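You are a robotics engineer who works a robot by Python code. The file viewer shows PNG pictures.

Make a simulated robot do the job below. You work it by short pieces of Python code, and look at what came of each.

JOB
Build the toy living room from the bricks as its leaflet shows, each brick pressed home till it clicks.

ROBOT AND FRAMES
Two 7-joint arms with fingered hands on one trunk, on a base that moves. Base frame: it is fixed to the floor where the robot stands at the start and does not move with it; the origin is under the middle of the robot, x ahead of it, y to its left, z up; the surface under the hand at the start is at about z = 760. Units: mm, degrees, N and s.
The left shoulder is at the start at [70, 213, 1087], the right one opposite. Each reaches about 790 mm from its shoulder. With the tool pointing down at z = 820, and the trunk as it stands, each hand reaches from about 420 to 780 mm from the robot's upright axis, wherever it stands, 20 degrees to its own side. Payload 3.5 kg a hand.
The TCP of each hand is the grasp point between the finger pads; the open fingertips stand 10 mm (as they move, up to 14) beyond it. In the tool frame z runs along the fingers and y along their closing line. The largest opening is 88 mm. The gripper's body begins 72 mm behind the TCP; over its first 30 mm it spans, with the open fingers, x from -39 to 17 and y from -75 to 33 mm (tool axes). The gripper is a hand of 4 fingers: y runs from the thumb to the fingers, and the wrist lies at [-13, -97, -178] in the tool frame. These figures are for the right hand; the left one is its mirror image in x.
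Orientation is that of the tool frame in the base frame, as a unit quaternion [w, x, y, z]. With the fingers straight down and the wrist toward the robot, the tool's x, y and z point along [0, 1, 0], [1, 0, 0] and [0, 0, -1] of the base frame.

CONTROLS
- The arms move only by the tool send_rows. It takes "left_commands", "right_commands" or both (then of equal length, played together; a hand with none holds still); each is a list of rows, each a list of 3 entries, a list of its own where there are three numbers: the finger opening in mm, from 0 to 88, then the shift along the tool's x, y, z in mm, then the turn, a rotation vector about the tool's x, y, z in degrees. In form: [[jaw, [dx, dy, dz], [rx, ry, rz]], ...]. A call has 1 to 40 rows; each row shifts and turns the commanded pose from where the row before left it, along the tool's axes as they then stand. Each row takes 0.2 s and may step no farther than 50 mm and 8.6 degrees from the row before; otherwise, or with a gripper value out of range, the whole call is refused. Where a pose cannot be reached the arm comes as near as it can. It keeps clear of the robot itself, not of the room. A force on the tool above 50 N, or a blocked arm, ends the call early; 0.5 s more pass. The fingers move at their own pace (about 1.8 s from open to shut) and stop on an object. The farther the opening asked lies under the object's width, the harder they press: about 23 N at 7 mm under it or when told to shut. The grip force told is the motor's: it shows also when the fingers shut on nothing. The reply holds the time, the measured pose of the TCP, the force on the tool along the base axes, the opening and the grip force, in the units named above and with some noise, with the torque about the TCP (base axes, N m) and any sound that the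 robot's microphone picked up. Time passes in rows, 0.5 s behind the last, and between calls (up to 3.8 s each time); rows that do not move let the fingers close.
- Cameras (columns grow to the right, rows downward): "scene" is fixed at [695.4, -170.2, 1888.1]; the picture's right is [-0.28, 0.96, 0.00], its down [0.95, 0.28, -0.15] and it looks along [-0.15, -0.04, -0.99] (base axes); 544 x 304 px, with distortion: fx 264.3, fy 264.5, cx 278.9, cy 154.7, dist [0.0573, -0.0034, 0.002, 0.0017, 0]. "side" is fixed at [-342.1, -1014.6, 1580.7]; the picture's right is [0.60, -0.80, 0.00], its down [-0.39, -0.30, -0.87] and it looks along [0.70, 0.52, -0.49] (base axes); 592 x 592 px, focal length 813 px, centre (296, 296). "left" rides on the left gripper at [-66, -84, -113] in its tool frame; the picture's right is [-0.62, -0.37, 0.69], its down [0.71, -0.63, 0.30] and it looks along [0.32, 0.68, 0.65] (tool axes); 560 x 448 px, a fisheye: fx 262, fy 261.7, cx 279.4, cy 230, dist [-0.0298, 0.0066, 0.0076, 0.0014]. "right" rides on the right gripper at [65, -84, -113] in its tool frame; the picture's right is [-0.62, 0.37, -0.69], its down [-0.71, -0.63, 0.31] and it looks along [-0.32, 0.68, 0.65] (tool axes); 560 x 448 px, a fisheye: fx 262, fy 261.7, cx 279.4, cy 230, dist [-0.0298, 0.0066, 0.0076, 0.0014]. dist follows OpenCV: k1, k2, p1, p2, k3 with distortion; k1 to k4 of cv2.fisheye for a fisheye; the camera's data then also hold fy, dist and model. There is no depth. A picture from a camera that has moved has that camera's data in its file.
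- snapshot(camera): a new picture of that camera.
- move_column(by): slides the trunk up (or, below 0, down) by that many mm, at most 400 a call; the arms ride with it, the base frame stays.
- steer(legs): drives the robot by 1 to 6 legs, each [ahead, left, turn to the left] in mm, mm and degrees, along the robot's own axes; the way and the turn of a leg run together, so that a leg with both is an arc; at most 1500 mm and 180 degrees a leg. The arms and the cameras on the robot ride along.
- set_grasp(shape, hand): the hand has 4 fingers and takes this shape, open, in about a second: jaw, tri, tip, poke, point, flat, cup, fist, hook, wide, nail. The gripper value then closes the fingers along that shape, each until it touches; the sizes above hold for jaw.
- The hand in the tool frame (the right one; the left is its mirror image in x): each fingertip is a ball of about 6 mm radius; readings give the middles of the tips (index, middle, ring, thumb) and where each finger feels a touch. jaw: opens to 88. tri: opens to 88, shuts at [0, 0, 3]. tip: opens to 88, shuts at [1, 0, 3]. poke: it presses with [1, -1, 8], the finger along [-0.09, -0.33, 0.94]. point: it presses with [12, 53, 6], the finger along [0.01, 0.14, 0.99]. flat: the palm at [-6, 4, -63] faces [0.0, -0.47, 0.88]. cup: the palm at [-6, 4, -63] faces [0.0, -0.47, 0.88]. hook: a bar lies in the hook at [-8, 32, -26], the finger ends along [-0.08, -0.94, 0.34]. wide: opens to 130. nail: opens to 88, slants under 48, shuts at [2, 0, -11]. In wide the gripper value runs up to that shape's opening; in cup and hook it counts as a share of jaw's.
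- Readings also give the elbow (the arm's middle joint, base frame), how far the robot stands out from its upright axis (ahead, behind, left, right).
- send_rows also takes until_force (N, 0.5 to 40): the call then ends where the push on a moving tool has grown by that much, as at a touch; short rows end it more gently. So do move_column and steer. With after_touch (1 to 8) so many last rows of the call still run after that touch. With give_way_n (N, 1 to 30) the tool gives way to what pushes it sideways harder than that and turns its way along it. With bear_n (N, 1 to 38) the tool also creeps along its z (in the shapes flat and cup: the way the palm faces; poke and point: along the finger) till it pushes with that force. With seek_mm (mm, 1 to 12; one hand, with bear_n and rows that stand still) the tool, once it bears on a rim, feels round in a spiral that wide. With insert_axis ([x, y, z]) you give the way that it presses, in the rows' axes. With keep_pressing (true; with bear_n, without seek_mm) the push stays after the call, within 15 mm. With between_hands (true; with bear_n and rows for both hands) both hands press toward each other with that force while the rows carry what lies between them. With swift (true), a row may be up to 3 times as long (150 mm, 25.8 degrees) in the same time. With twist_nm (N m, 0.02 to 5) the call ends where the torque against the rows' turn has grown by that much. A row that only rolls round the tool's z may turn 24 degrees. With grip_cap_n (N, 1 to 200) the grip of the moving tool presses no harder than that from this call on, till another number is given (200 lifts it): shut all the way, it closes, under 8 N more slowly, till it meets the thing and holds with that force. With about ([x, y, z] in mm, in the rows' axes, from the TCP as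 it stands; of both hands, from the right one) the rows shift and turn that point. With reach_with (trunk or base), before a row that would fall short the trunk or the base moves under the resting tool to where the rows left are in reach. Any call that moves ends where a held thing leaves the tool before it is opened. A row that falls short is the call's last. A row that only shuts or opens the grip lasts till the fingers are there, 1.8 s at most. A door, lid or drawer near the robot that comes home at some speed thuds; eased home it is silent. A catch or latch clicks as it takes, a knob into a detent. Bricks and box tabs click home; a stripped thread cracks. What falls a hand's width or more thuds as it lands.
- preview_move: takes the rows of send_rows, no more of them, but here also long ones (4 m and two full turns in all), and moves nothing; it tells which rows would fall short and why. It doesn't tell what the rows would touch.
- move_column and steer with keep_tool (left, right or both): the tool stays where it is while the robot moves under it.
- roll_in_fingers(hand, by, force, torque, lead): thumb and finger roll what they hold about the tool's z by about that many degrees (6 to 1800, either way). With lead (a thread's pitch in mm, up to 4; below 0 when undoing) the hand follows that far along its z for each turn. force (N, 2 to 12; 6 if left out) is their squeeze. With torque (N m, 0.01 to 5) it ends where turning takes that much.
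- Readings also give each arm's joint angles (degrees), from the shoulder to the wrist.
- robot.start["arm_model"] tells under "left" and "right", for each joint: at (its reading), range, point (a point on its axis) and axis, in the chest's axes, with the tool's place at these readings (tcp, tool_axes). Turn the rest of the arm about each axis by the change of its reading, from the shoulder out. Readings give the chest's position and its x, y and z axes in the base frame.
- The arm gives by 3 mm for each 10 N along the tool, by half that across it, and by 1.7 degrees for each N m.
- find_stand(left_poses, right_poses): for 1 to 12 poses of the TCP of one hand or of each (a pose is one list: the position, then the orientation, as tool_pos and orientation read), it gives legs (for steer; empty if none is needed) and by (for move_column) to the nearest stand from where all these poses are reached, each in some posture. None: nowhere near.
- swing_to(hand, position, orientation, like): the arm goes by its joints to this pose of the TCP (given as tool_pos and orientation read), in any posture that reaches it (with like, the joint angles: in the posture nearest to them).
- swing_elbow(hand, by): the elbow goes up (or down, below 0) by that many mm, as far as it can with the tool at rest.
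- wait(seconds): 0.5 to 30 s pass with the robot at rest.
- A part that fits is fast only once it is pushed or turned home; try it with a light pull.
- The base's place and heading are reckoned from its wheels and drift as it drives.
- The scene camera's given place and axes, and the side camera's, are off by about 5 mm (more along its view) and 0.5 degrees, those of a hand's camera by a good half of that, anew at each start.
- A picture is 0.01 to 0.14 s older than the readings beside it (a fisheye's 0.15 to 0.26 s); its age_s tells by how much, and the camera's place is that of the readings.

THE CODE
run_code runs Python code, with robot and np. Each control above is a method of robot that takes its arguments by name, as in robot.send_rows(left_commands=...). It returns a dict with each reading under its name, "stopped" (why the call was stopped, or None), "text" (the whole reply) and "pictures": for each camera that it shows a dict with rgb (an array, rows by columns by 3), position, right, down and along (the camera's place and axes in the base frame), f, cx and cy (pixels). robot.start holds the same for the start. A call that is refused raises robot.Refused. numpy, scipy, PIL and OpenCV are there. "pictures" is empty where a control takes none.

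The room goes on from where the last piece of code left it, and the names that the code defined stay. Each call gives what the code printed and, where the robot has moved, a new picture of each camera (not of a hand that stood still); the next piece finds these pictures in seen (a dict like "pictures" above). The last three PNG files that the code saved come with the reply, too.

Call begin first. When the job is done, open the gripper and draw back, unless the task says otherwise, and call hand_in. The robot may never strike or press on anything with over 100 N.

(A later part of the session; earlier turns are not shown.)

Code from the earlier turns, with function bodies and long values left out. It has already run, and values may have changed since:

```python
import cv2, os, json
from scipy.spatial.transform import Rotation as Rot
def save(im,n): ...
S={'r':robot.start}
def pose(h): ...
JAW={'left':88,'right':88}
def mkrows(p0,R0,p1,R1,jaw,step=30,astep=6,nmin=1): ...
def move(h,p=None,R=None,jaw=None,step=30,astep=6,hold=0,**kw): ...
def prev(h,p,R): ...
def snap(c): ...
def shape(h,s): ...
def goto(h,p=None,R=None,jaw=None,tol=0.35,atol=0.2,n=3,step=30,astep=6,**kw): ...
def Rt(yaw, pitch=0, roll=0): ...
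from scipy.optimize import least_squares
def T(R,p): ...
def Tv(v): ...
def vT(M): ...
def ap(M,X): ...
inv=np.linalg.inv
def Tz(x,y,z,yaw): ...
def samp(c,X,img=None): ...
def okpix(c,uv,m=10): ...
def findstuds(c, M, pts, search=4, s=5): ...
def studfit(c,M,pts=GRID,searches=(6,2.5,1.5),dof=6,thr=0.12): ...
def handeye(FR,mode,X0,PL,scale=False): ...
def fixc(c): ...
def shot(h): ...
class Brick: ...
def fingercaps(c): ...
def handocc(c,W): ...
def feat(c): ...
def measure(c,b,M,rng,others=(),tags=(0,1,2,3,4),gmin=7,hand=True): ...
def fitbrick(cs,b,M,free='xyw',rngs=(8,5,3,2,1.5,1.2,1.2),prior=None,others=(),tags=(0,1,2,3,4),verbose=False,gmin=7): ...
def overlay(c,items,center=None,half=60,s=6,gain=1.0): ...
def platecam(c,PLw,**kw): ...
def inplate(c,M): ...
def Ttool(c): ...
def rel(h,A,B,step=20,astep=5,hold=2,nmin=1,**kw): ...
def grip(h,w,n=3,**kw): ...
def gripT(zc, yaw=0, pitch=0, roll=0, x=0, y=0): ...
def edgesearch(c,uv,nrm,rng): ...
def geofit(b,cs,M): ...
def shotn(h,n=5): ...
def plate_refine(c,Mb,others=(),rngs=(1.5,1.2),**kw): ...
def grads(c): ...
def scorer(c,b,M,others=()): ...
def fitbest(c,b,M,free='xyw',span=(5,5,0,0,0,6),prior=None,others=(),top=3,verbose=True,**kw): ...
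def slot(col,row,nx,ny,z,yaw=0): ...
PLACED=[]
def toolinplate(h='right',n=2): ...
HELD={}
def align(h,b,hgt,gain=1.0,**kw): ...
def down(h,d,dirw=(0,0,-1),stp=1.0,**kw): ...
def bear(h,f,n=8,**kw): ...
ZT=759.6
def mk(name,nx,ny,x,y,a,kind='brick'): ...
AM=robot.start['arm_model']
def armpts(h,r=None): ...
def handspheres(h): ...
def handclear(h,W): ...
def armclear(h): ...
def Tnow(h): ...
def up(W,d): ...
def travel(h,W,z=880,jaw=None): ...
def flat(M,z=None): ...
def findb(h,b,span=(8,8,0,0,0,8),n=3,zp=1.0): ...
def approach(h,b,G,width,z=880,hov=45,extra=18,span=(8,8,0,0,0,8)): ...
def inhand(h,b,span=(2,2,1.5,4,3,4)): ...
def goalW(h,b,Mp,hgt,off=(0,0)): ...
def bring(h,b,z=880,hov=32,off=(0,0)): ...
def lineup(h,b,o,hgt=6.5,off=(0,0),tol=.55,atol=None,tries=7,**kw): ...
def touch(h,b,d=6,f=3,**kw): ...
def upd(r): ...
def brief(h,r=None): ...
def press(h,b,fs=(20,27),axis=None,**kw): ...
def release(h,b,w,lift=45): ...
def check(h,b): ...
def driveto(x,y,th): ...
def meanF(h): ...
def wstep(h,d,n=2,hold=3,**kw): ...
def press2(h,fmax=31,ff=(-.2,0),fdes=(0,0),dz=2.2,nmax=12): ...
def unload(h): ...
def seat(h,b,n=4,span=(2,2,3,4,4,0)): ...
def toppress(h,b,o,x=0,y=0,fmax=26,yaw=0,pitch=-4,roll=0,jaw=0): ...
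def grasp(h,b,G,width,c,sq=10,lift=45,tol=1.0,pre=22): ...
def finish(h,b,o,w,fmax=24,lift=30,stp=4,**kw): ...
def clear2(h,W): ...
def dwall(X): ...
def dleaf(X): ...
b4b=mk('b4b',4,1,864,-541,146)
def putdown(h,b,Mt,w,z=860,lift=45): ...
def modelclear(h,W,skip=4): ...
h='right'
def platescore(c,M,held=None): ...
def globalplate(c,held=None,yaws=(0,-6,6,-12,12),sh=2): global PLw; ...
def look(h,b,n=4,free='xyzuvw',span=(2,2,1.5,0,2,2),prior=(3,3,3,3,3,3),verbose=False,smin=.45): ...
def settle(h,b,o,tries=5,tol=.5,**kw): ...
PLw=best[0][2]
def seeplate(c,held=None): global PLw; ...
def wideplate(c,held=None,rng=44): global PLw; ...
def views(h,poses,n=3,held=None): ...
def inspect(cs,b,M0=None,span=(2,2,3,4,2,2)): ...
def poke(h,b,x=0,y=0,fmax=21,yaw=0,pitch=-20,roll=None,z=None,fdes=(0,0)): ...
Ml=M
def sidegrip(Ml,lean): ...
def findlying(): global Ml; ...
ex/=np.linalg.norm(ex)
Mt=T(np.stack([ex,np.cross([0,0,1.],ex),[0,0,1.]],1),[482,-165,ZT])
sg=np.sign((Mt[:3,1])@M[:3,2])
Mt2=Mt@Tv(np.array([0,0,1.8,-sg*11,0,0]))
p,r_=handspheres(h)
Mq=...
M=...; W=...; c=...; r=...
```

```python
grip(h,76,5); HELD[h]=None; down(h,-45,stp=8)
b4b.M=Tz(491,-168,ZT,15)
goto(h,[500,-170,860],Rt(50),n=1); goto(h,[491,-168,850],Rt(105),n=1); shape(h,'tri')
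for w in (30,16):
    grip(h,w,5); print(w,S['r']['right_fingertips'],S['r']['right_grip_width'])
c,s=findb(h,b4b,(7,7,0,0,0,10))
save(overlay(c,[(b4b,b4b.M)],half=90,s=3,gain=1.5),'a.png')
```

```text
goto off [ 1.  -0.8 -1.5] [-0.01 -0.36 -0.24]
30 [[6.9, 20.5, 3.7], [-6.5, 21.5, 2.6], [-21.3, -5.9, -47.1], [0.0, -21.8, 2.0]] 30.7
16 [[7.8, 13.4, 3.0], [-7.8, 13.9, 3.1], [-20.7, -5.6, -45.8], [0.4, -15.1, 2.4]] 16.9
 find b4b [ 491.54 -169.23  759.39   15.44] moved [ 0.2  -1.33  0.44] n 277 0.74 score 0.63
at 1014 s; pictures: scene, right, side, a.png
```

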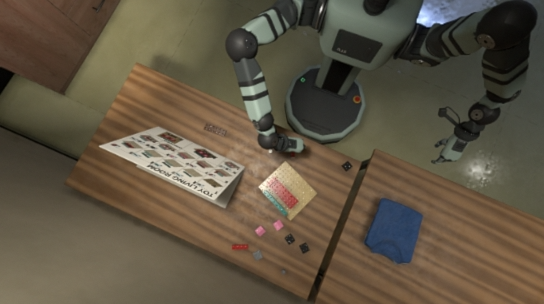

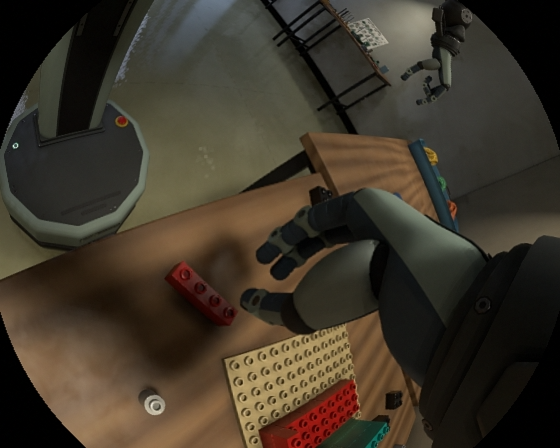

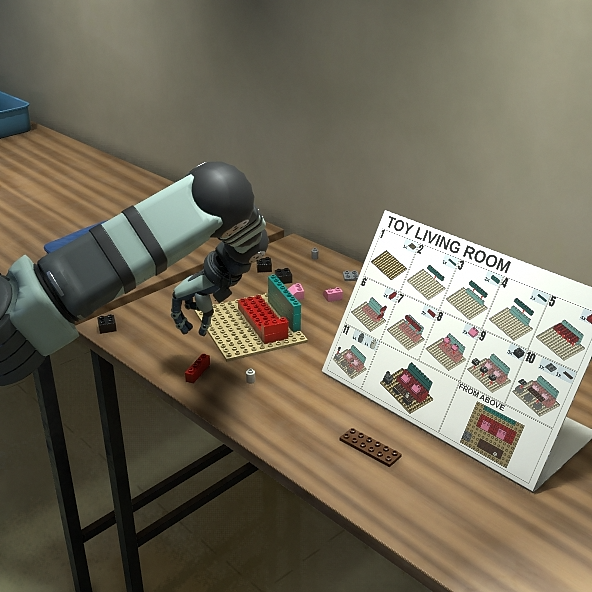

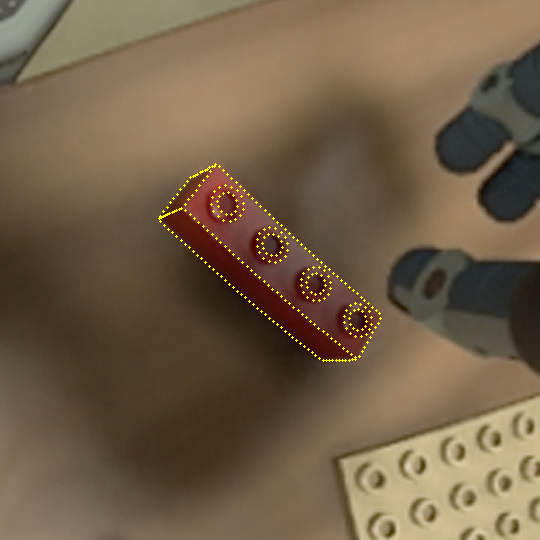

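```python
def fk(h,q):
    m=AM[h]; d=np.array(q)-m['at']; Mx=np.eye(4); out=[]
    for a,p,dd in zip(m['axis'],m['point'],d):
        p=np.array(p); out.append(ap(Mx,p)); R=Rot.from_rotvec(np.array(a)/np.linalg.norm(a)*np.radians(dd)).as_matrix(); Mx=Mx@T(R,p-R@p)
    return Mx@T(np.array(m['tool_axes']).T,m['tcp']),np.array(out)
def iks(h,W,basep,zc=1086,n=14):
    C=Tz(basep[0],basep[1],zc,basep[2])@Tz(5,0,0,0); Wc=inv(C)@W; lo,hi=np.array(AM[h]['range']).T; rs=np.random.RandomState(0); out=[]
    for i in range(n):
        q0=np.clip(np.array([120,30,20,90,0,0,0])+rs.randn(7)*[25,30,40,20,40,40,80],lo+2,hi-2)
        s=least_squares(lambda q:vT(inv(Wc)@fk(h,q)[0])*[1,1,1,3,3,3],q0,bounds=(lo,hi),max_nfev=40)
        if s.cost<1:
            A=ap(C,fk(h,s.x)[1]); cl=min((dleaf(a+(b-a)*np.linspace(0,1,12)[:,None])-r).min() for a,b,r in((A[1],A[3],55),(A[3],A[4],42),(A[4],A[6],45)))
            out.append((round(min((s.x-lo).min(),(hi-s.x).min())),round(cl),s.x.round().tolist(),A[3].round().tolist()))
    return sorted(out,key=lambda x:-x[0])
print(vT(inv(Tnow(h))@T(np.array(S['r']['chest axes']).T,S['r']['chest position'])@fk(h,S['r']['right_joint angles'])[0]))
G=gripT(14,pitch=12); W=PLw@slot(6,2,4,1,19.2,180)@G; print(clear2(h,W),ap(W,[-13,-97,-178]).round())
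for bp in ((150,-60,0),(220,-160,20),(200,-200,40),(250,-250,30),(230,-280,60)):
    print(bp); [print('  ',x) for x in iks(h,W,bp)[:3]]
```

```text
[ 1.55  1.39 -1.3   0.17  0.03  0.11]
(58, array([102., 108.])) [ 739. -205.  996.]
(150, -60, 0)
   (24, 113, [111.0, 1.0, 16.0, 65.0, 2.0, -68.0, -145.0], [507.0, -271.0, 1168.0])
   (9, 119, [98.0, -1.0, 43.0, 40.0, 75.0, -64.0, 156.0], [517.0, -248.0, 1109.0])
   (2, 119, [96.0, -4.0, 40.0, 32.0, 82.0, -68.0, 148.0], [516.0, -230.0, 1094.0])
(220, -160, 20)
   (33, 96, [128.0, 10.0, 5.0, 104.0, -10.0, -42.0, -129.0], [609.0, -298.0, 1244.0])
   (24, 102, [119.0, 31.0, 36.0, 102.0, 35.0, -39.0, -148.0], [632.0, -380.0, 1196.0])
   (24, 102, [120.0, 30.0, 35.0, 102.0, 34.0, -40.0, -148.0], [632.0, -378.0, 1198.0])
(200, -200, 40)
   (31, 104, [138.0, 38.0, 1.0, 113.0, 12.0, -37.0, -139.0], [644.0, -340.0, 1240.0])
   (19, 80, [124.0, 60.0, 37.0, 110.0, 53.0, -31.0, -153.0], [663.0, -412.0, 1159.0])
   (15, 62, [109.0, 66.0, 60.0, 108.0, 67.0, -27.0, -157.0], [666.0, -424.0, 1119.0])
(250, -250, 30)
   (35, 78, [119.0, 34.0, 40.0, 109.0, 34.0, -32.0, -135.0], [696.0, -410.0, 1191.0])
   (34, 90, [130.0, 13.0, 9.0, 110.0, -6.0, -34.0, -120.0], [657.0, -332.0, 1250.0])
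   (32, 62, [110.0, 40.0, 55.0, 108.0, 49.0, -28.0, -140.0], [705.0, -429.0, 1155.0])
(230, -280, 60)
   (22, 92, [123.0, 8.0, -52.0, 122.0, -61.0, -21.0, -117.0], [631.0, -137.0, 1230.0])
   (21, 92, [124.0, 9.0, -51.0, 123.0, -59.0, -22.0, -118.0], [632.0, -141.0, 1233.0])
   (18, 98, [152.0, 41.0, -25.0, 125.0, 0.0, -27.0, -131.0], [686.0, -316.0, 1265.0])
at 1014 s; pictures: none, as the robot has not moved
```

```python
def fingercaps(c):
    t=c['tips']; i,th=t[0],t[3]; sg=1 if c['hand']=='right' else -1
    o=(i[1]-th[1]-12-16)/32; caps=[]; tri_=t[1][2]>-15
    for f in ([i,t[1]] if tri_ else [i]):
        d=f+[0,(10 if tri_ else 7)-4*o,-14]; pp=np.array([f[0]*.7+2*sg,(32 if tri_ else 26)+7*o,-34])
        caps+=[(f,d,7.5),(d,pp,8.5),(pp,[f[0]*.5+3*sg,30,-75],10)]
    caps+=[(th,th+[0,-7+2*o,-19],7.5),(th+[0,-7+2*o,-19],[2*sg,-30-7*o,-46],9),([2*sg,-27-7*o,-52],[4*sg,-22,-80],17),([4*sg,-22,-75],[4*sg,20,-80],17)]
    if not tri_: caps.append((t[1],t[1]+[0,25,6],9))
    return [(np.array(a,float),np.array(b,float),r) for a,b,r in caps]
def grasp(h,b,G,width,c,sq=14,lift=45,tol=1.0,pre=22,cap=15):
    r=rel(h,Ttool(c),up(b.M@G,pre),step=12); assert not r['stopped']
    c,s=findb(h,b,(3,3,0,0,0,3)); assert s>0.4,s
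    r=rel(h,Ttool(c),up(b.M@G,.5),step=6); assert not r['stopped']
    for i in range(4):
        c,s=findb(h,b,(2,2,0,0,0,2)); E=vT(inv(b.M@G)@Ttool(c)); F=meanF(h); print(' tool off',E[:3],'F',F,'clear',armclear(h))
        if F[2]>1.5: wstep(h,[0,0,.5+F[2]*.4]); c,s=findb(h,b,(2,2,0,0,0,2)); break
        if max(abs(E[0]),abs(E[1])/1.5,abs(E[2])/1.2)<tol or i==3: break
        A=Ttool(c); rel(h,A,A@Tv(.8*vT(inv(A)@b.M@G)))
    grip(h,width+4,3); r=grip(h,max(0,width-sq),6,grip_cap_n=cap); brief(h)
    HELD[h]=inv(Ttool(c))@b.M
    r=down(h,-lift,stp=8); grip(h,JAW[h],2)
    o=inhand(h,b); Ri=inv(HELD[h]); print(' tips in brick',ap(Ri,o[0]['tips'][[0,3]]).ravel(),'tool y in brick',Ri[:3,1]); return o
G=gripT(13.8,pitch=11)
c=approach(h,b4b,G,16,z=840,extra=12)
c,M=grasp(h,b4b,G,16,c,tol=.8)
save(overlay(c,[(b4b,M)],half=70,s=4,gain=1.7),'a.png')
```

```text
clear [399. 240. 200. 190.]
 find b4b [ 492.05 -170.08  759.45   15.31] moved [ 0.26 -0.95 -0.13] n 178 0.7 score 0.47
 find b4b [ 490.16 -169.8   759.05   15.28] moved [-1.75  0.77 -0.03] n 170 0.71 score 0.49
 find b4b [ 490.72 -169.06  759.86   15.14] moved [ 0.74  0.56 -0.14] n 150 0.77 score 0.52
 tool off [-0.4  -0.52 -1.12] F [0.38 0.11 0.07] clear [374. 216. 180. 180.]
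 find b4b [ 489.92 -170.1   758.66   14.73] moved [-1.05 -0.8  -0.41] n 146 0.66 score 0.47
 tool off [0.15 0.53 0.6 ] F [-0.13  0.    0.24] clear [374. 216. 180. 180.]
 t 1022.2 p [489.5, -168.7, 774.3] F [-0.07, 0.05, 0.0] w 11.1 g 15.3 tips [7.3, 10.4, 2.9] [0.0, -12.4, 2.3] touch [[7.1, 8.1, 4.8], [-8.1, 7.7, 3.8], None, [-0.1, -9.0, 2.0]]
b4b n 131 inl 0.78 rms 0.33 score 0.53 sd [0.22 0.42 0.66 0.46 0.52 0.47]
 slip [ 0.5  -0.8   0.49 -7.19  0.74  0.18] w 10.8
 tips in brick [ -8.13  10.53  11.5    0.01 -11.79  14.48] tool y in brick [-0.    1.   -0.07]
at 1024 s; pictures: scene, right, side, a.png
```

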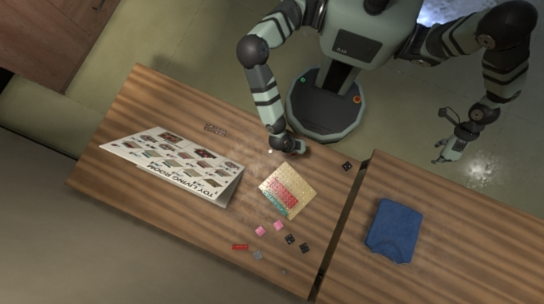

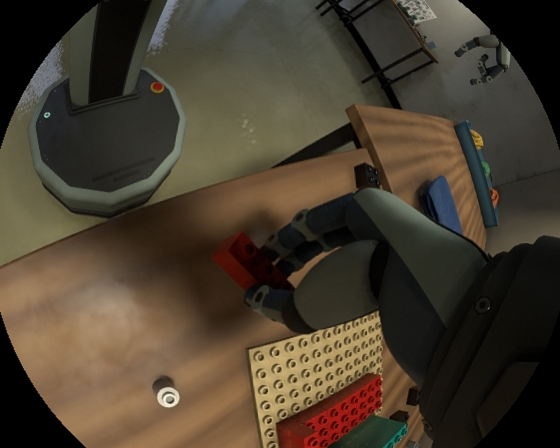

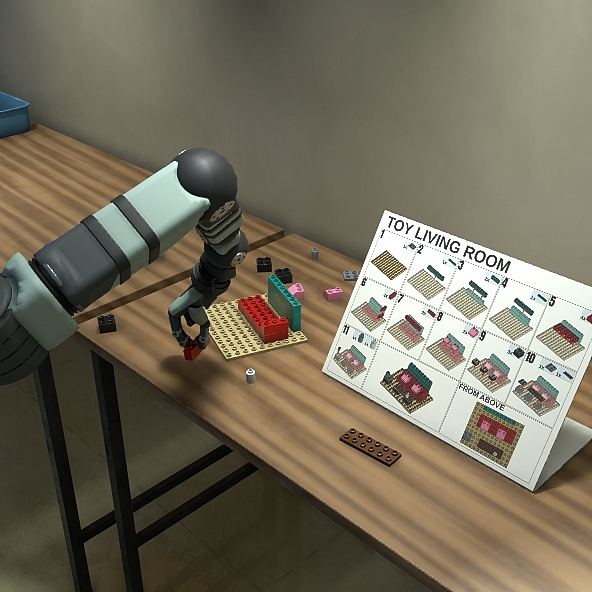

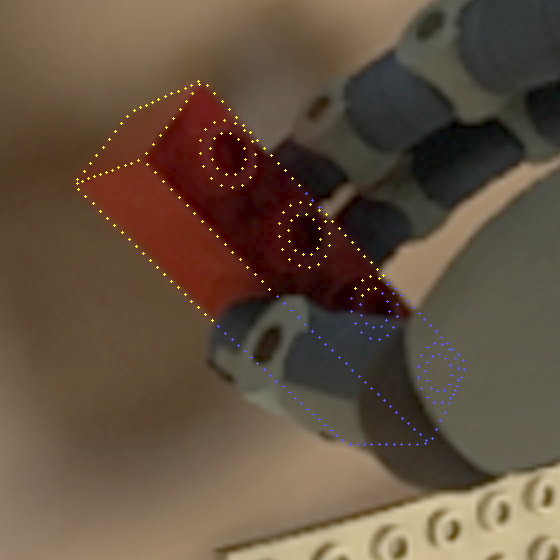

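```python
import inspect as _insp, types
print([b.name for b in PLACED]); print(HELD); print(vT(HELD['right'])); print(vT(inv(HELD['right'])))
c=snap('scene'); save(cv2.resize(c['rgb'],None,fx=2.5,fy=2.5,interpolation=cv2.INTER_CUBIC),'a.png')
c=shotn('right',3); save(c['rgb'],'b.png')
c=snap('side'); save(c['rgb'],'c.png')
```

```text
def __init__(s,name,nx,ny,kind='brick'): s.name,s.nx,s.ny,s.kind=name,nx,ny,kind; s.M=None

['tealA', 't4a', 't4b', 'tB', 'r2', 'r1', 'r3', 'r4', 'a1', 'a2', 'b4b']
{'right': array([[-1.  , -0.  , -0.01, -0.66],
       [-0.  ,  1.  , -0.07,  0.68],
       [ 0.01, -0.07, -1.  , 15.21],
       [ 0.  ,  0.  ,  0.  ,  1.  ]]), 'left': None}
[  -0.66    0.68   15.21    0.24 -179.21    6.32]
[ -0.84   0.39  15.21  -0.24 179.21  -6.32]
at 1024 s; pictures: a.png, b.png, c.png
```

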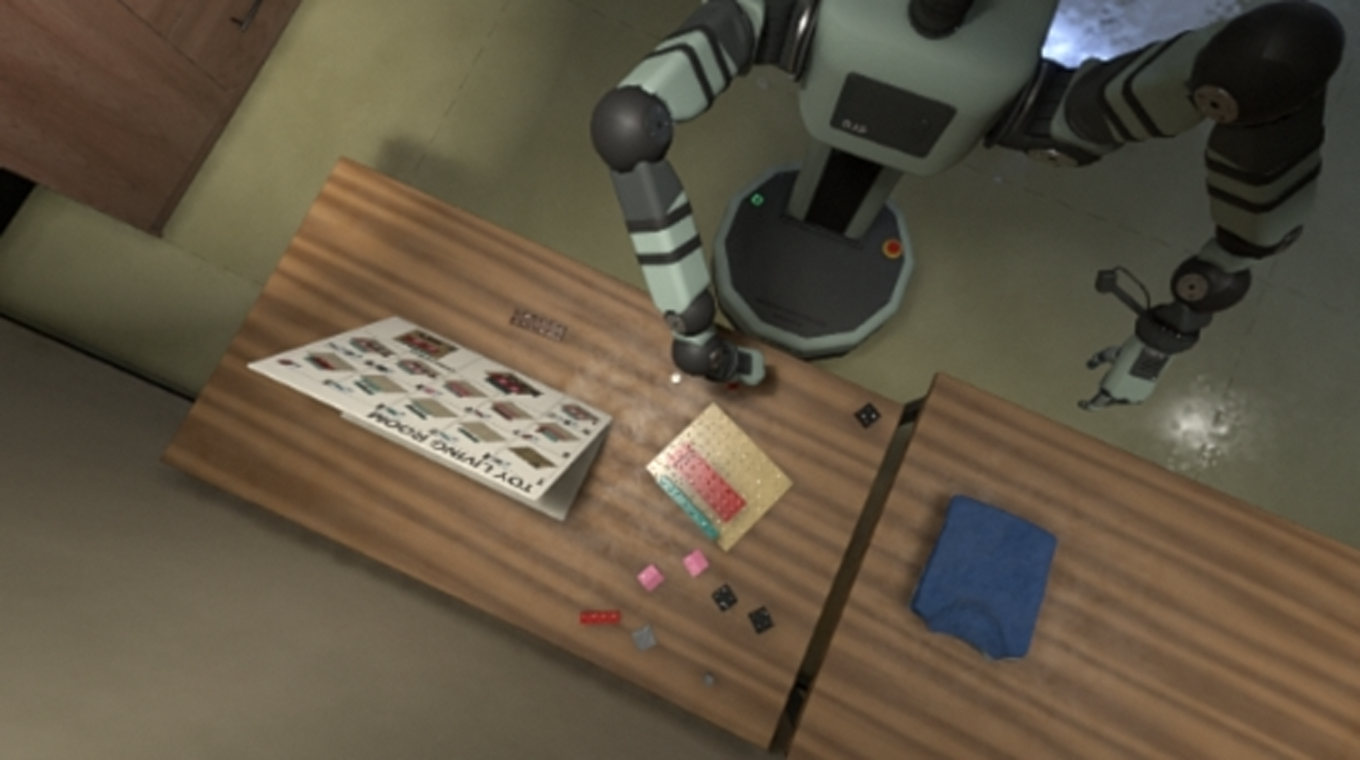

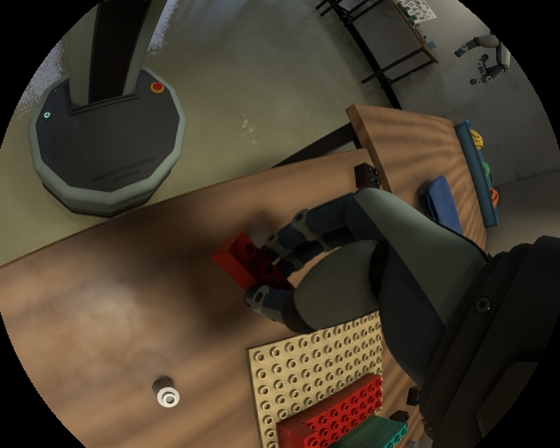

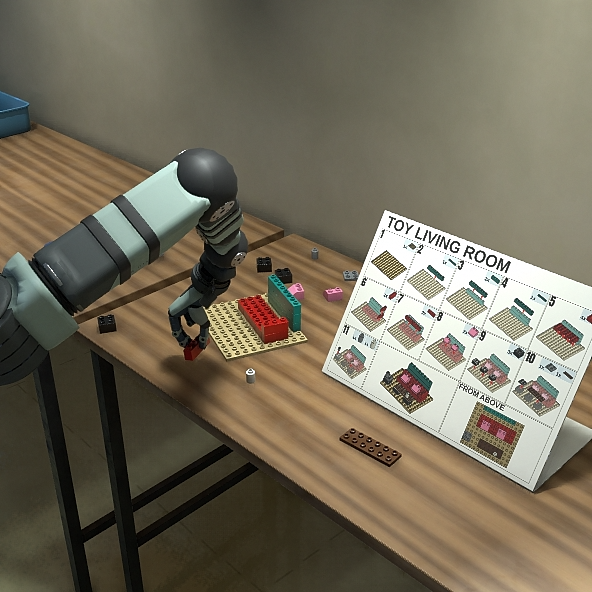

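```python
print(S['heard'])
if b4b in PLACED: PLACED.remove(b4b)
for b in PLACED:
    v=vT(b.goal); print(b.name,b.nx,b.ny,b.H,v.round(1), 'cols',(v[0]-b.half[0 if abs(b.goal[0,0])>.5 else 1])/16+6,(v[0]+b.half[0 if abs(b.goal[0,0])>.5 else 1])/16+6,'rows',5-(v[1]+b.half[1 if abs(b.goal[0,0])>.5 else 0])/16,5-(v[1]-b.half[1 if abs(b.goal[0,0])>.5 else 0])/16)
print(vT(PLw)); brief('right'); print(S['r']['text'])
```

```text
[(160.4, 'click'), (204.5, 'click'), (247.7, 'click'), (318.0, 'click'), (392.2, 'click'), (466.9, 'click'), (736.3, 'click'), (780.0, 'click'), (869.0, 'click')]
tealA 8 1 19.2 [ 0.  72.   6.4  0.   0.   0. ] cols 2.0125 9.9875 rows 0.012500000000000178 0.9874999999999998
t4a 4 1 19.2 [-32.   72.   25.6   0.    0.    0. ] cols 2.0125 5.9875 rows 0.012500000000000178 0.9874999999999998
t4b 4 1 19.2 [32.  72.  25.6  0.   0.   0. ] cols 6.0125 9.9875 rows 0.012500000000000178 0.9874999999999998
tB 8 1 19.2 [ 0.  72.  44.8  0.   0.   0. ] cols 2.0125 9.9875 rows 0.012500000000000178 0.9874999999999998
r2 2 3 19.2 [48.  24.   6.4  0.   0.   0. ] cols 8.0125 9.9875 rows 2.0125 4.9875
r1 2 3 19.2 [16.  24.   6.4  0.   0.   0. ] cols 6.0125 7.9875 rows 2.0125 4.9875
r3 2 3 19.2 [-16.   24.    6.4   0.    0.    0. ] cols 4.0125 5.9875 rows 2.0125 4.9875
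r4 2 3 19.2 [-48.   24.    6.4   0.    0.    0. ] cols 2.0125 3.9875 rows 2.0125 4.9875
a1 1 3 19.2 [72.  24.   6.4  0.   0.   0. ] cols 10.0125 10.9875 rows 2.0125 4.9875
a2 1 3 19.2 [72.  24.  25.6  0.   0.   0. ] cols 10.0125 10.9875 rows 2.0125 4.9875
[ 664.13 -141.45  760.      0.05   -0.09 -119.53]
 t 1024.2 p [491.3, -169.6, 818.6] F [0.09, 0.31, 0.42] w 10.8 g 14.8 tips [7.3, 10.4, 2.9] [-0.8, -12.1, 1.6] touch [[7.3, 6.4, 4.5], [-7.8, 6.6, 4.4], None, [-0.6, -7.9, 1.8]]
time_s: 1024.2
left_tool_pos: [399.9, 312.1, 960.8]
left_orientation: [0.0, 0.703, 0.711, -0.001]
left_contact_force: [-1.0, 1.0, 0.0]
left_mean force: [-0.08, 0.3, -0.1]
left_moment: [0.02, -0.04, 0.02]
left_grip_width: 45.7
left_grasp_force: 0.1
left_shape: tip
left_fingertips: [[-0.3, 29.2, 3.5], [8.3, -3.0, -39.9], [21.4, -6.6, -46.5], [1.5, -29.9, 2.7]]
left_joint angles: [160.5, 2.2, -63.2, 138.8, -45.0, -1.5, -39.8]
left_elbow: [222.6, 180.3, 1366.1]
right_tool_pos: [491.3, -169.6, 818.6]
right_orientation: [0.012, -0.131, 0.986, -0.097]
right_contact_force: [0.1, 0.5, 0.8]
right_mean force: [0.09, 0.31, 0.42]
right_moment: [0.03, 0.04, 0.0]
right_grip_width: 10.8
right_grasp_force: 14.8
right_shape: tri
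right_fingertips: [[7.3, 10.4, 2.9], [-8.5, 11.1, 4.5], [-21.3, -4.0, -55.6], [-0.8, -12.1, 1.6]]
right_touch: [[7.3, 6.4, 4.5], [-7.8, 6.6, 4.4], -, [-0.6, -7.9, 1.8]]
right_joint angles: [117.2, 14.8, 36.2, 90.9, 16.8, -38.2, -111.7]
right_elbow: [336.3, -352.0, 1205.9]
right joints allow a turn about the tool's z of: [160.0, -80.0]
trunk travel left (down, up): [-657.0, 183.0]
robot x, y, heading: [22.1, -53.1, -4.9]
stands out: [553.0, 265.0, 454.0, 343.0]
chest position: [24.1, -52.7, 1093.6]
chest axes: [[0.9963, -0.0864, -0.0029], [0.0864, 0.9963, -0.0006], [0.0029, 0.0003, 1.0]]
at 1024 s; pictures: none, as the robot has not moved
```

```python
h='right'; b=b4b
M=Tnow(h)@HELD[h]; print(vT(M))
Mt=flat(M,ZT); print(vT(Mt))
c,M=inhand(h,b); r=rel(h,Ttool(c),up(Mt@inv(HELD[h]),6),step=10)
r=down(h,12,until_force=2); assert r['stopped']
grip(h,26,4); HELD[h]=None; b.M=Mt.copy(); down(h,-22,stp=8); grip(h,30,1)
c,s=findb(h,b,(4,4,0,0,0,6))
G=gripT(13.3,0,17)
W=up(b.M@G,22); prev(h,W[:3,3],W[:3,:3])
save(overlay(c,[(b,b.M)],gain=1.5),'a.png')
```

```text
[ 492.51 -171.65  803.54   -7.24   -0.19   14.89]
[ 492.51 -171.65  759.6     0.      0.     14.87]
b4b n 136 inl 0.83 rms 0.31 score 0.525 sd [0.21 0.42 0.63 0.47 0.49 0.46]
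 slip [-0.17 -0.44  0.58 -0.19 -0.08 -0.11] w 10.8
  [stopped: stopped in row 11 (right hand): the force on the tool changed by as much as was asked; the comm ]
 find b4b [ 491.56 -170.19  759.12   14.92] moved [-0.54  1.65  0.05] n 172 0.8 score 0.64
every row is in reach
right fingertips at the last pose, as now bent (base frame): [[479.0, -153.0, 786.0], [494.0, -149.0, 788.0], [510.0, -156.0, 843.0], [497.0, -189.0, 801.0]]
at 1032 s; pictures: scene, right, side, a.png
```

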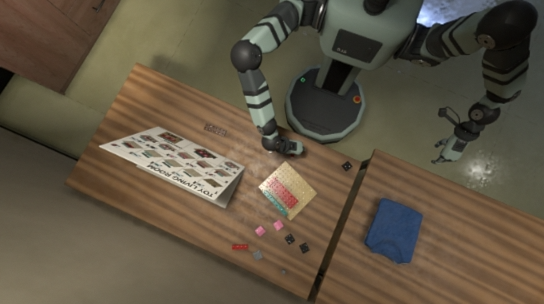

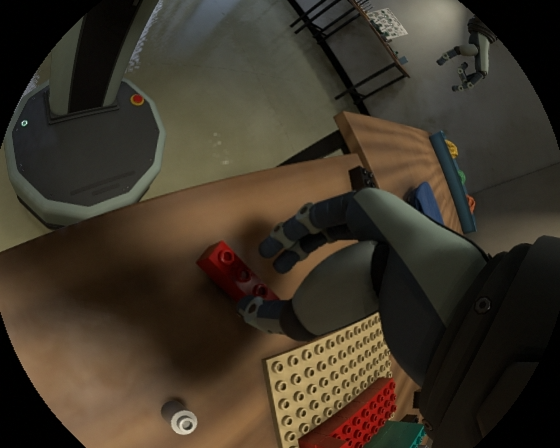

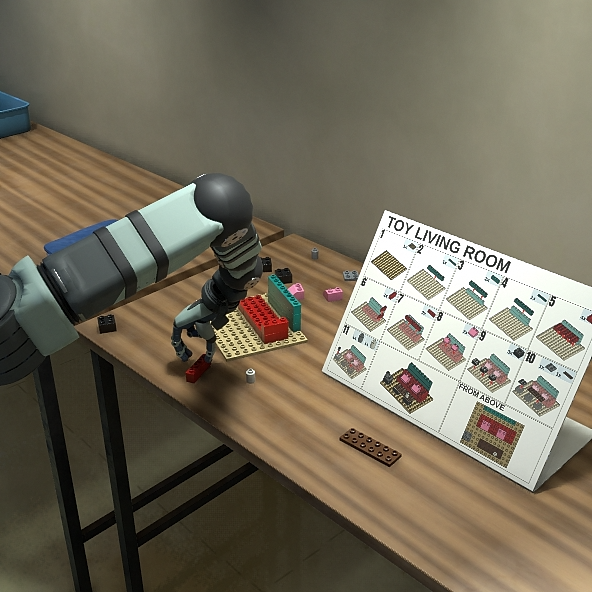

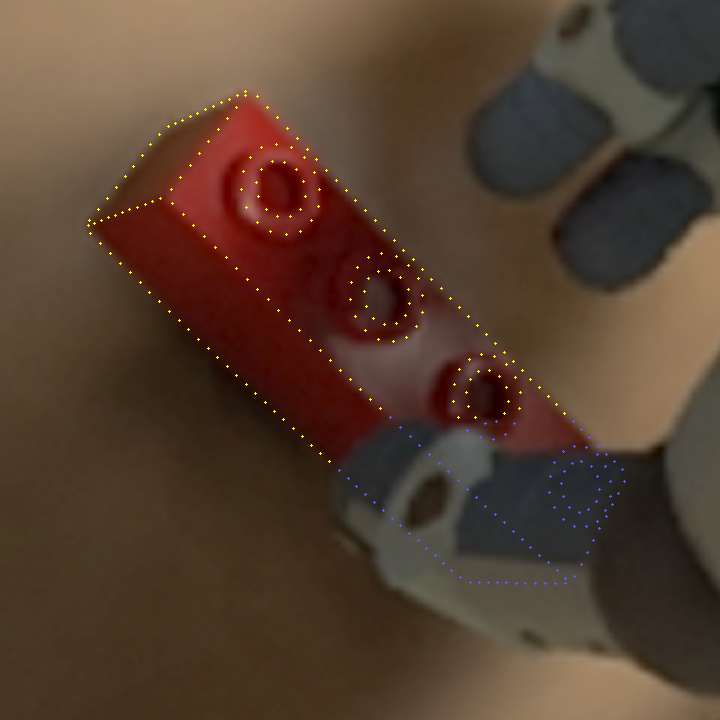

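```python
G=gripT(13.5,0,17)
grip(h,25,2)
W=up(b.M@G,22); goto(h,W[:3,3],W[:3,:3],n=1,tol=2,atol=1)
c,s=findb(h,b,(3,3,0,0,0,3))
o=grasp(h,b,G,15.6,c,sq=15.6,lift=25,tol=.9,pre=14,cap=5)
brief(h); print(vT(inv(HELD[h])), inv(HELD[h])[:3,:3].round(2))
print('pitch',np.degrees(np.arcsin(-HELD[h][1,2])))
save(overlay(o[0],[(b,o[1])],gain=1.5),'a.png')
```

```text
find b4b [ 492.85 -170.98  759.63   15.07] moved [ 1.04 -1.1   0.16] n 186 0.79 score 0.51
 find b4b [ 491.09 -171.23  759.08   14.63] moved [-1.77  0.23 -0.45] n 172 0.8 score 0.51
 find b4b [ 491.36 -170.53  759.46   14.99] moved [0.43 0.61 0.36] n 143 0.74 score 0.48
 tool off [ 0.61 -1.63 -0.37] F [ 0.26  0.31 -0.17] clear [380. 230. 190. 180.]
 find b4b [ 491.45 -170.25  759.11   14.96] moved [ 0.16  0.25 -0.02] n 137 0.8 score 0.45
 tool off [ 0.4  -0.41 -0.16] F [-0.02 -0.47  0.92] clear [380. 232. 192. 181.]
 t 1039.6 p [490.7, -169.2, 775.0] F [0.0, 0.26, 0.82] w 11.6 g 5.0 tips [7.4, 12.7, 3.4] [-0.5, -12.3, 2.1] touch [[7.2, 7.9, 5.3], [-7.1, 8.2, 4.3], None, [0.4, -7.8, 1.6]]
b4b n 148 inl 0.82 rms 0.32 score 0.53 sd [0.19 0.3  0.61 0.44 0.6  0.4 ]
 slip [ 0.5  -1.39  1.34 -6.89 -1.87 -0.1 ] w 11.6
 tips in brick [ -8.06  12.44   9.58   0.13 -11.89  15.05] tool y in brick [-0.01  0.98 -0.18]
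 t 1041.3 p [490.9, -167.9, 800.5] F [0.12, 0.14, -0.1] w 11.6 g 5.0 tips [7.4, 12.7, 3.4] [-0.5, -12.3, 2.1] touch [[6.1, 8.0, 4.8], [-7.0, 7.6, 3.0], None, [0.4, -8.2, 1.6]]
[  -0.42    0.58   14.94    0.64 -177.4    15.95] [[-1.   -0.01 -0.03]
 [-0.    0.98 -0.18]
 [ 0.03 -0.18 -0.98]]
pitch 10.263194702513013
at 1041 s; pictures: scene, right, side, a.png
```

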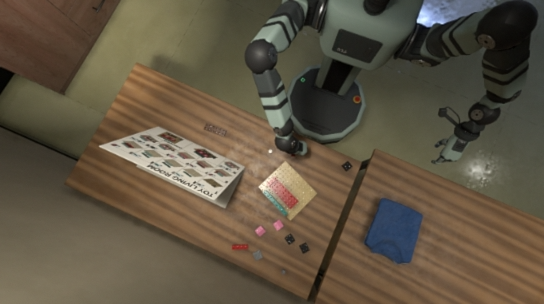

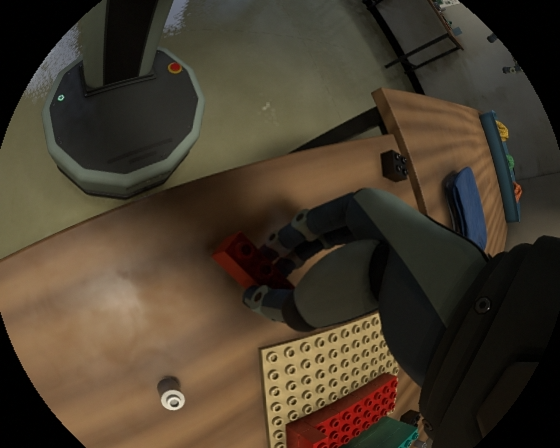

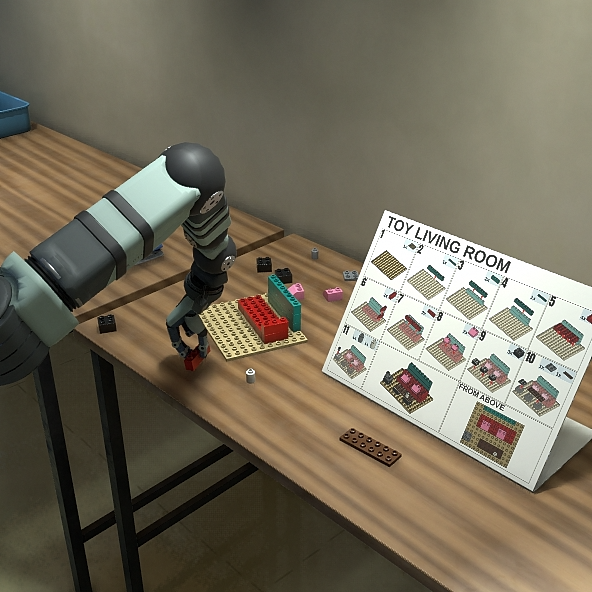

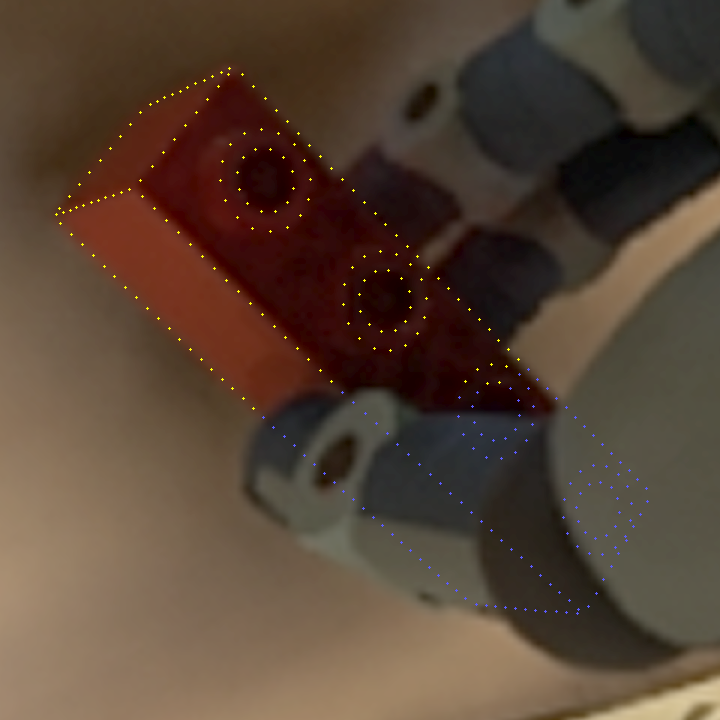

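```python
move(h,Tnow(h)[:3,3]*[1,1,0]+[0,0,905],step=25)
driveto(22,-53,20); driveto(220,-160,20)
b.goal=slot(6,2,4,1,19.2,180)
c,M=inhand(h,b); print('pitch',np.degrees(np.arcsin(-HELD[h][1,2])))
W=goalW(h,b,PLw,45); print(vT(W)[:3], np.degrees(np.arctan2(W[1,1],W[0,1])))
prev(h,W[:3,3],W[:3,:3]); print(clear2(h,W), modelclear(h,W))
```

```text
base [22.2, -53.1, 19.8] R [495.3, 40.9, 905.7] L [210.4, 438.2, 960.9] clear [410. 397. 405. 384.] [794. 898. 893. 832.]
base [220.0, -165.3, 19.8] R [693.3, -70.6, 904.7] L [410.5, 327.8, 960.5] clear [237. 212. 235. 205.] [594. 685. 679. 619.]
b4b n 138 inl 0.78 rms 0.33 score 0.559 sd [0.18 0.29 0.69 0.42 0.53 0.35]
 slip [-0.17  0.09 -0.24  3.94  1.02 -0.29] w 9.2
pitch 14.21336180872273
[ 681.46 -188.65  845.76] 151.13482493790417
every row is in reach
right fingertips at the last pose, as now bent (base frame): [[668.0, -188.0, 840.0], [674.0, -176.0, 840.0], [683.0, -164.0, 899.0], [692.0, -194.0, 846.0]]
(71, array([123., 143.])) 56
at 1047 s; pictures: scene, right, left, side
```

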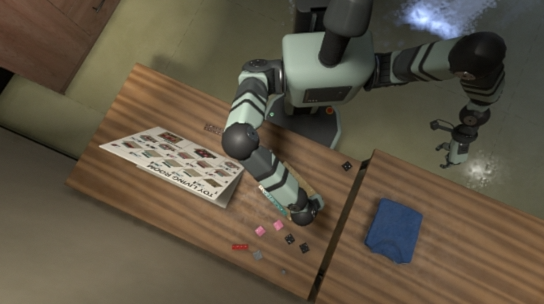

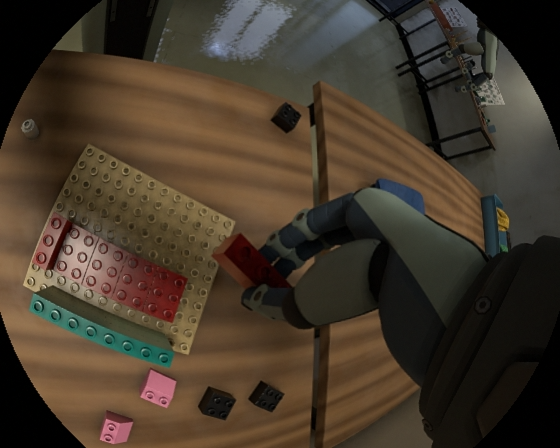

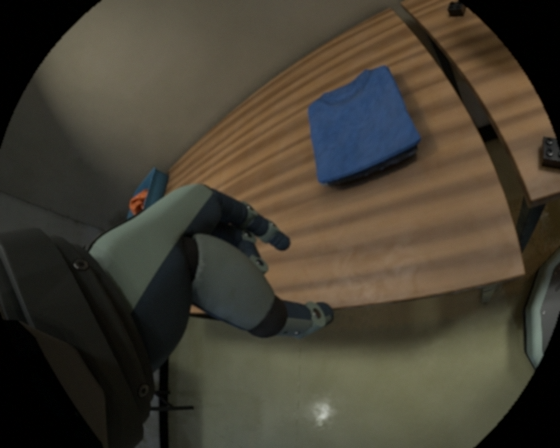

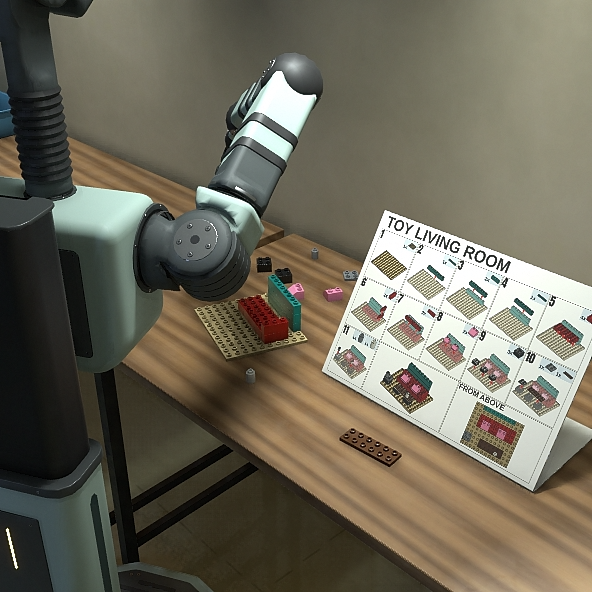

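```python
brief(h)
travel(h,goalW(h,b,PLw,45,(-3,-2)),900); print(armclear(h), S['r']['right_joint angles'])
o=look(h,b,n=4,span=(2,2,1.5,4,2,2)); print('pitch',np.degrees(np.arcsin(-HELD[h][1,2]))); brief(h)
c,M,Mp,err=o
save(overlay(c,[(b,M),(b,Mp@b.goal,(0,255,0))]+[(k,Mp@k.goal,(0,255,255)) for k in PLACED if k.name in('tB','a2')],half=90,s=5,gain=1.5),'a.png')
```

```text
t 1046.7 p [693.3, -70.6, 904.7] F [0.6, 1.0, -0.9] w 9.2 g 4.4 tips [6.5, 11.9, 3.0] [0.7, -12.4, 2.9] touch [[7.0, 8.3, 3.9], [-7.4, 7.5, 3.8], None, [0.2, -9.0, 1.8]]
[224. 123. 127.  73.] [131.8, 20.7, 21.6, 105.4, 16.9, -44.7, -137.4]
 err [ 3.18  3.08 48.35 -2.29  0.75  1.51] slip [ 0.2 -0.4  1.2 -2.3  0.6  1.4] | n 149 0.83 0.57 | pl 28 0.98
pitch 11.900020027676696
 t 1049.4 p [681.5, -185.7, 846.6] F [0.05, -0.01, -0.32] w 10.8 g 5.2 tips [6.5, 11.9, 3.0] [-1.6, -14.3, 2.7] touch [[7.0, 8.5, 4.7], [-7.2, 8.0, 3.2], None, [-1.5, -9.3, 2.1]]
at 1049 s; pictures: scene, right, side, a.png
```

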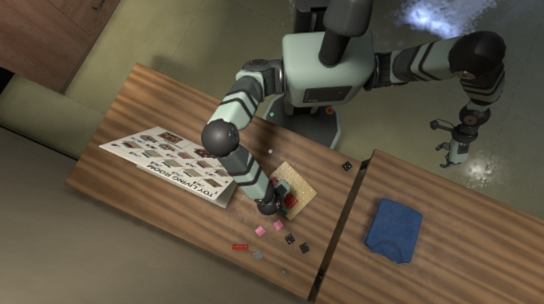

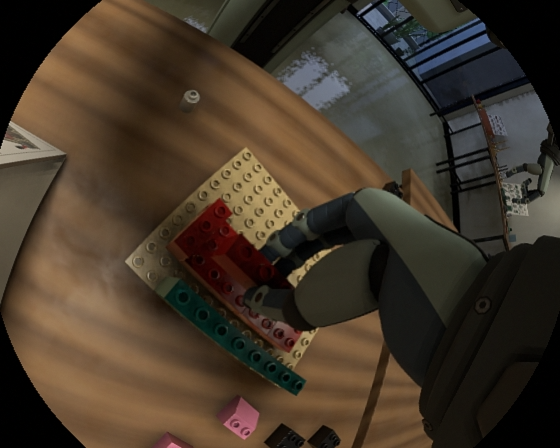

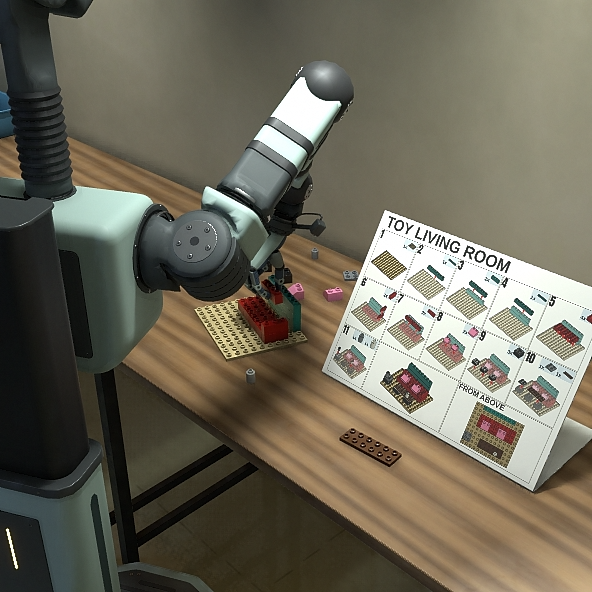

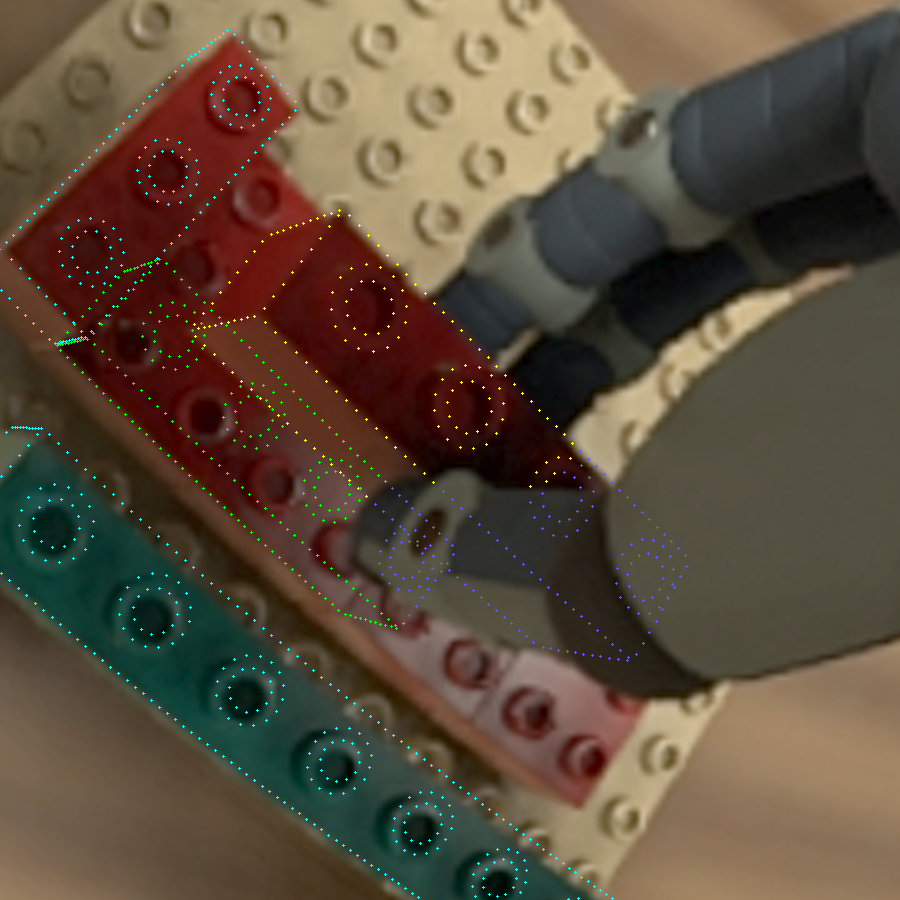

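```python
def pp(h): return round(float(np.degrees(np.arcsin(-HELD[h][1,2]))),1)
for hg,of,tl in ((24,(-3,-4),1.5),(8,(-2.5,-4),1.0),(7,(-1.5,-2),.7)):
    o,ok=lineup(h,b,o,hgt=hg,off=of,tol=tl,atol=1.2,tries=3); print('==',hg,ok,'pitch',pp(h),'plate',vT(PLw)[[0,1,5]],'F',meanF(h),S['r']['right_touch'])
c,M,Mp,err=o
save(overlay(c,[(b,M),(b,Mp@b.goal,(0,255,0))]+[(k,Mp@k.goal,(0,255,255)) for k in PLACED if k.name in('tB','a2')],half=90,s=5,gain=1.5),'a.png')
```

```text
err [ 2.73  5.59 23.2  -0.02  0.01 -0.7 ] slip [ 0.   0.4 -1.2 -0.1 -0.4 -0.9] | n 140 0.78 0.5 | pl 27 0.98
 err [ 2.75  4.55 23.4  -0.11 -0.15 -0.92] slip [-0.   0.1 -0.3 -0.2 -0.1 -0.2] | n 133 0.75 0.5 | pl 28 0.96
== 24 True pitch 11.7 plate [ 664.33 -143.27 -119.44] F [-0.23  0.25 -0.06] [[8.7, 8.2, 4.2], [-7.1, 7.6, 4.0], None, [0.1, -9.2, 2.2]]
 err [2.91 3.34 8.41 0.1  0.58 0.  ] slip [-0.5 -0.3  0.8  0.3  0.5 -0.1] | n 134 0.77 0.52 | pl 26 0.98
== 8 True pitch 11.9 plate [ 664.14 -143.66 -119.51] F [ 0.04 -0.17  0.04] [[8.3, 8.0, 4.8], [-6.9, 8.2, 3.9], None, [-0.4, -8.1, 1.9]]
 err [ 1.74  2.62  5.85 -0.59  0.47  0.63] slip [ 0.2  0.6 -1.5 -0.8  0.6  0.6] | n 125 0.7 0.5 | pl 26 1.0
== 7 True pitch 11.2 plate [ 664.56 -143.36 -119.61] F [-0.02 -0.1  -0.14] [[8.2, 8.6, 3.9], [-7.1, 8.2, 4.3], None, [0.2, -9.0, 2.1]]
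at 1054 s; pictures: scene, right, side, a.png
```

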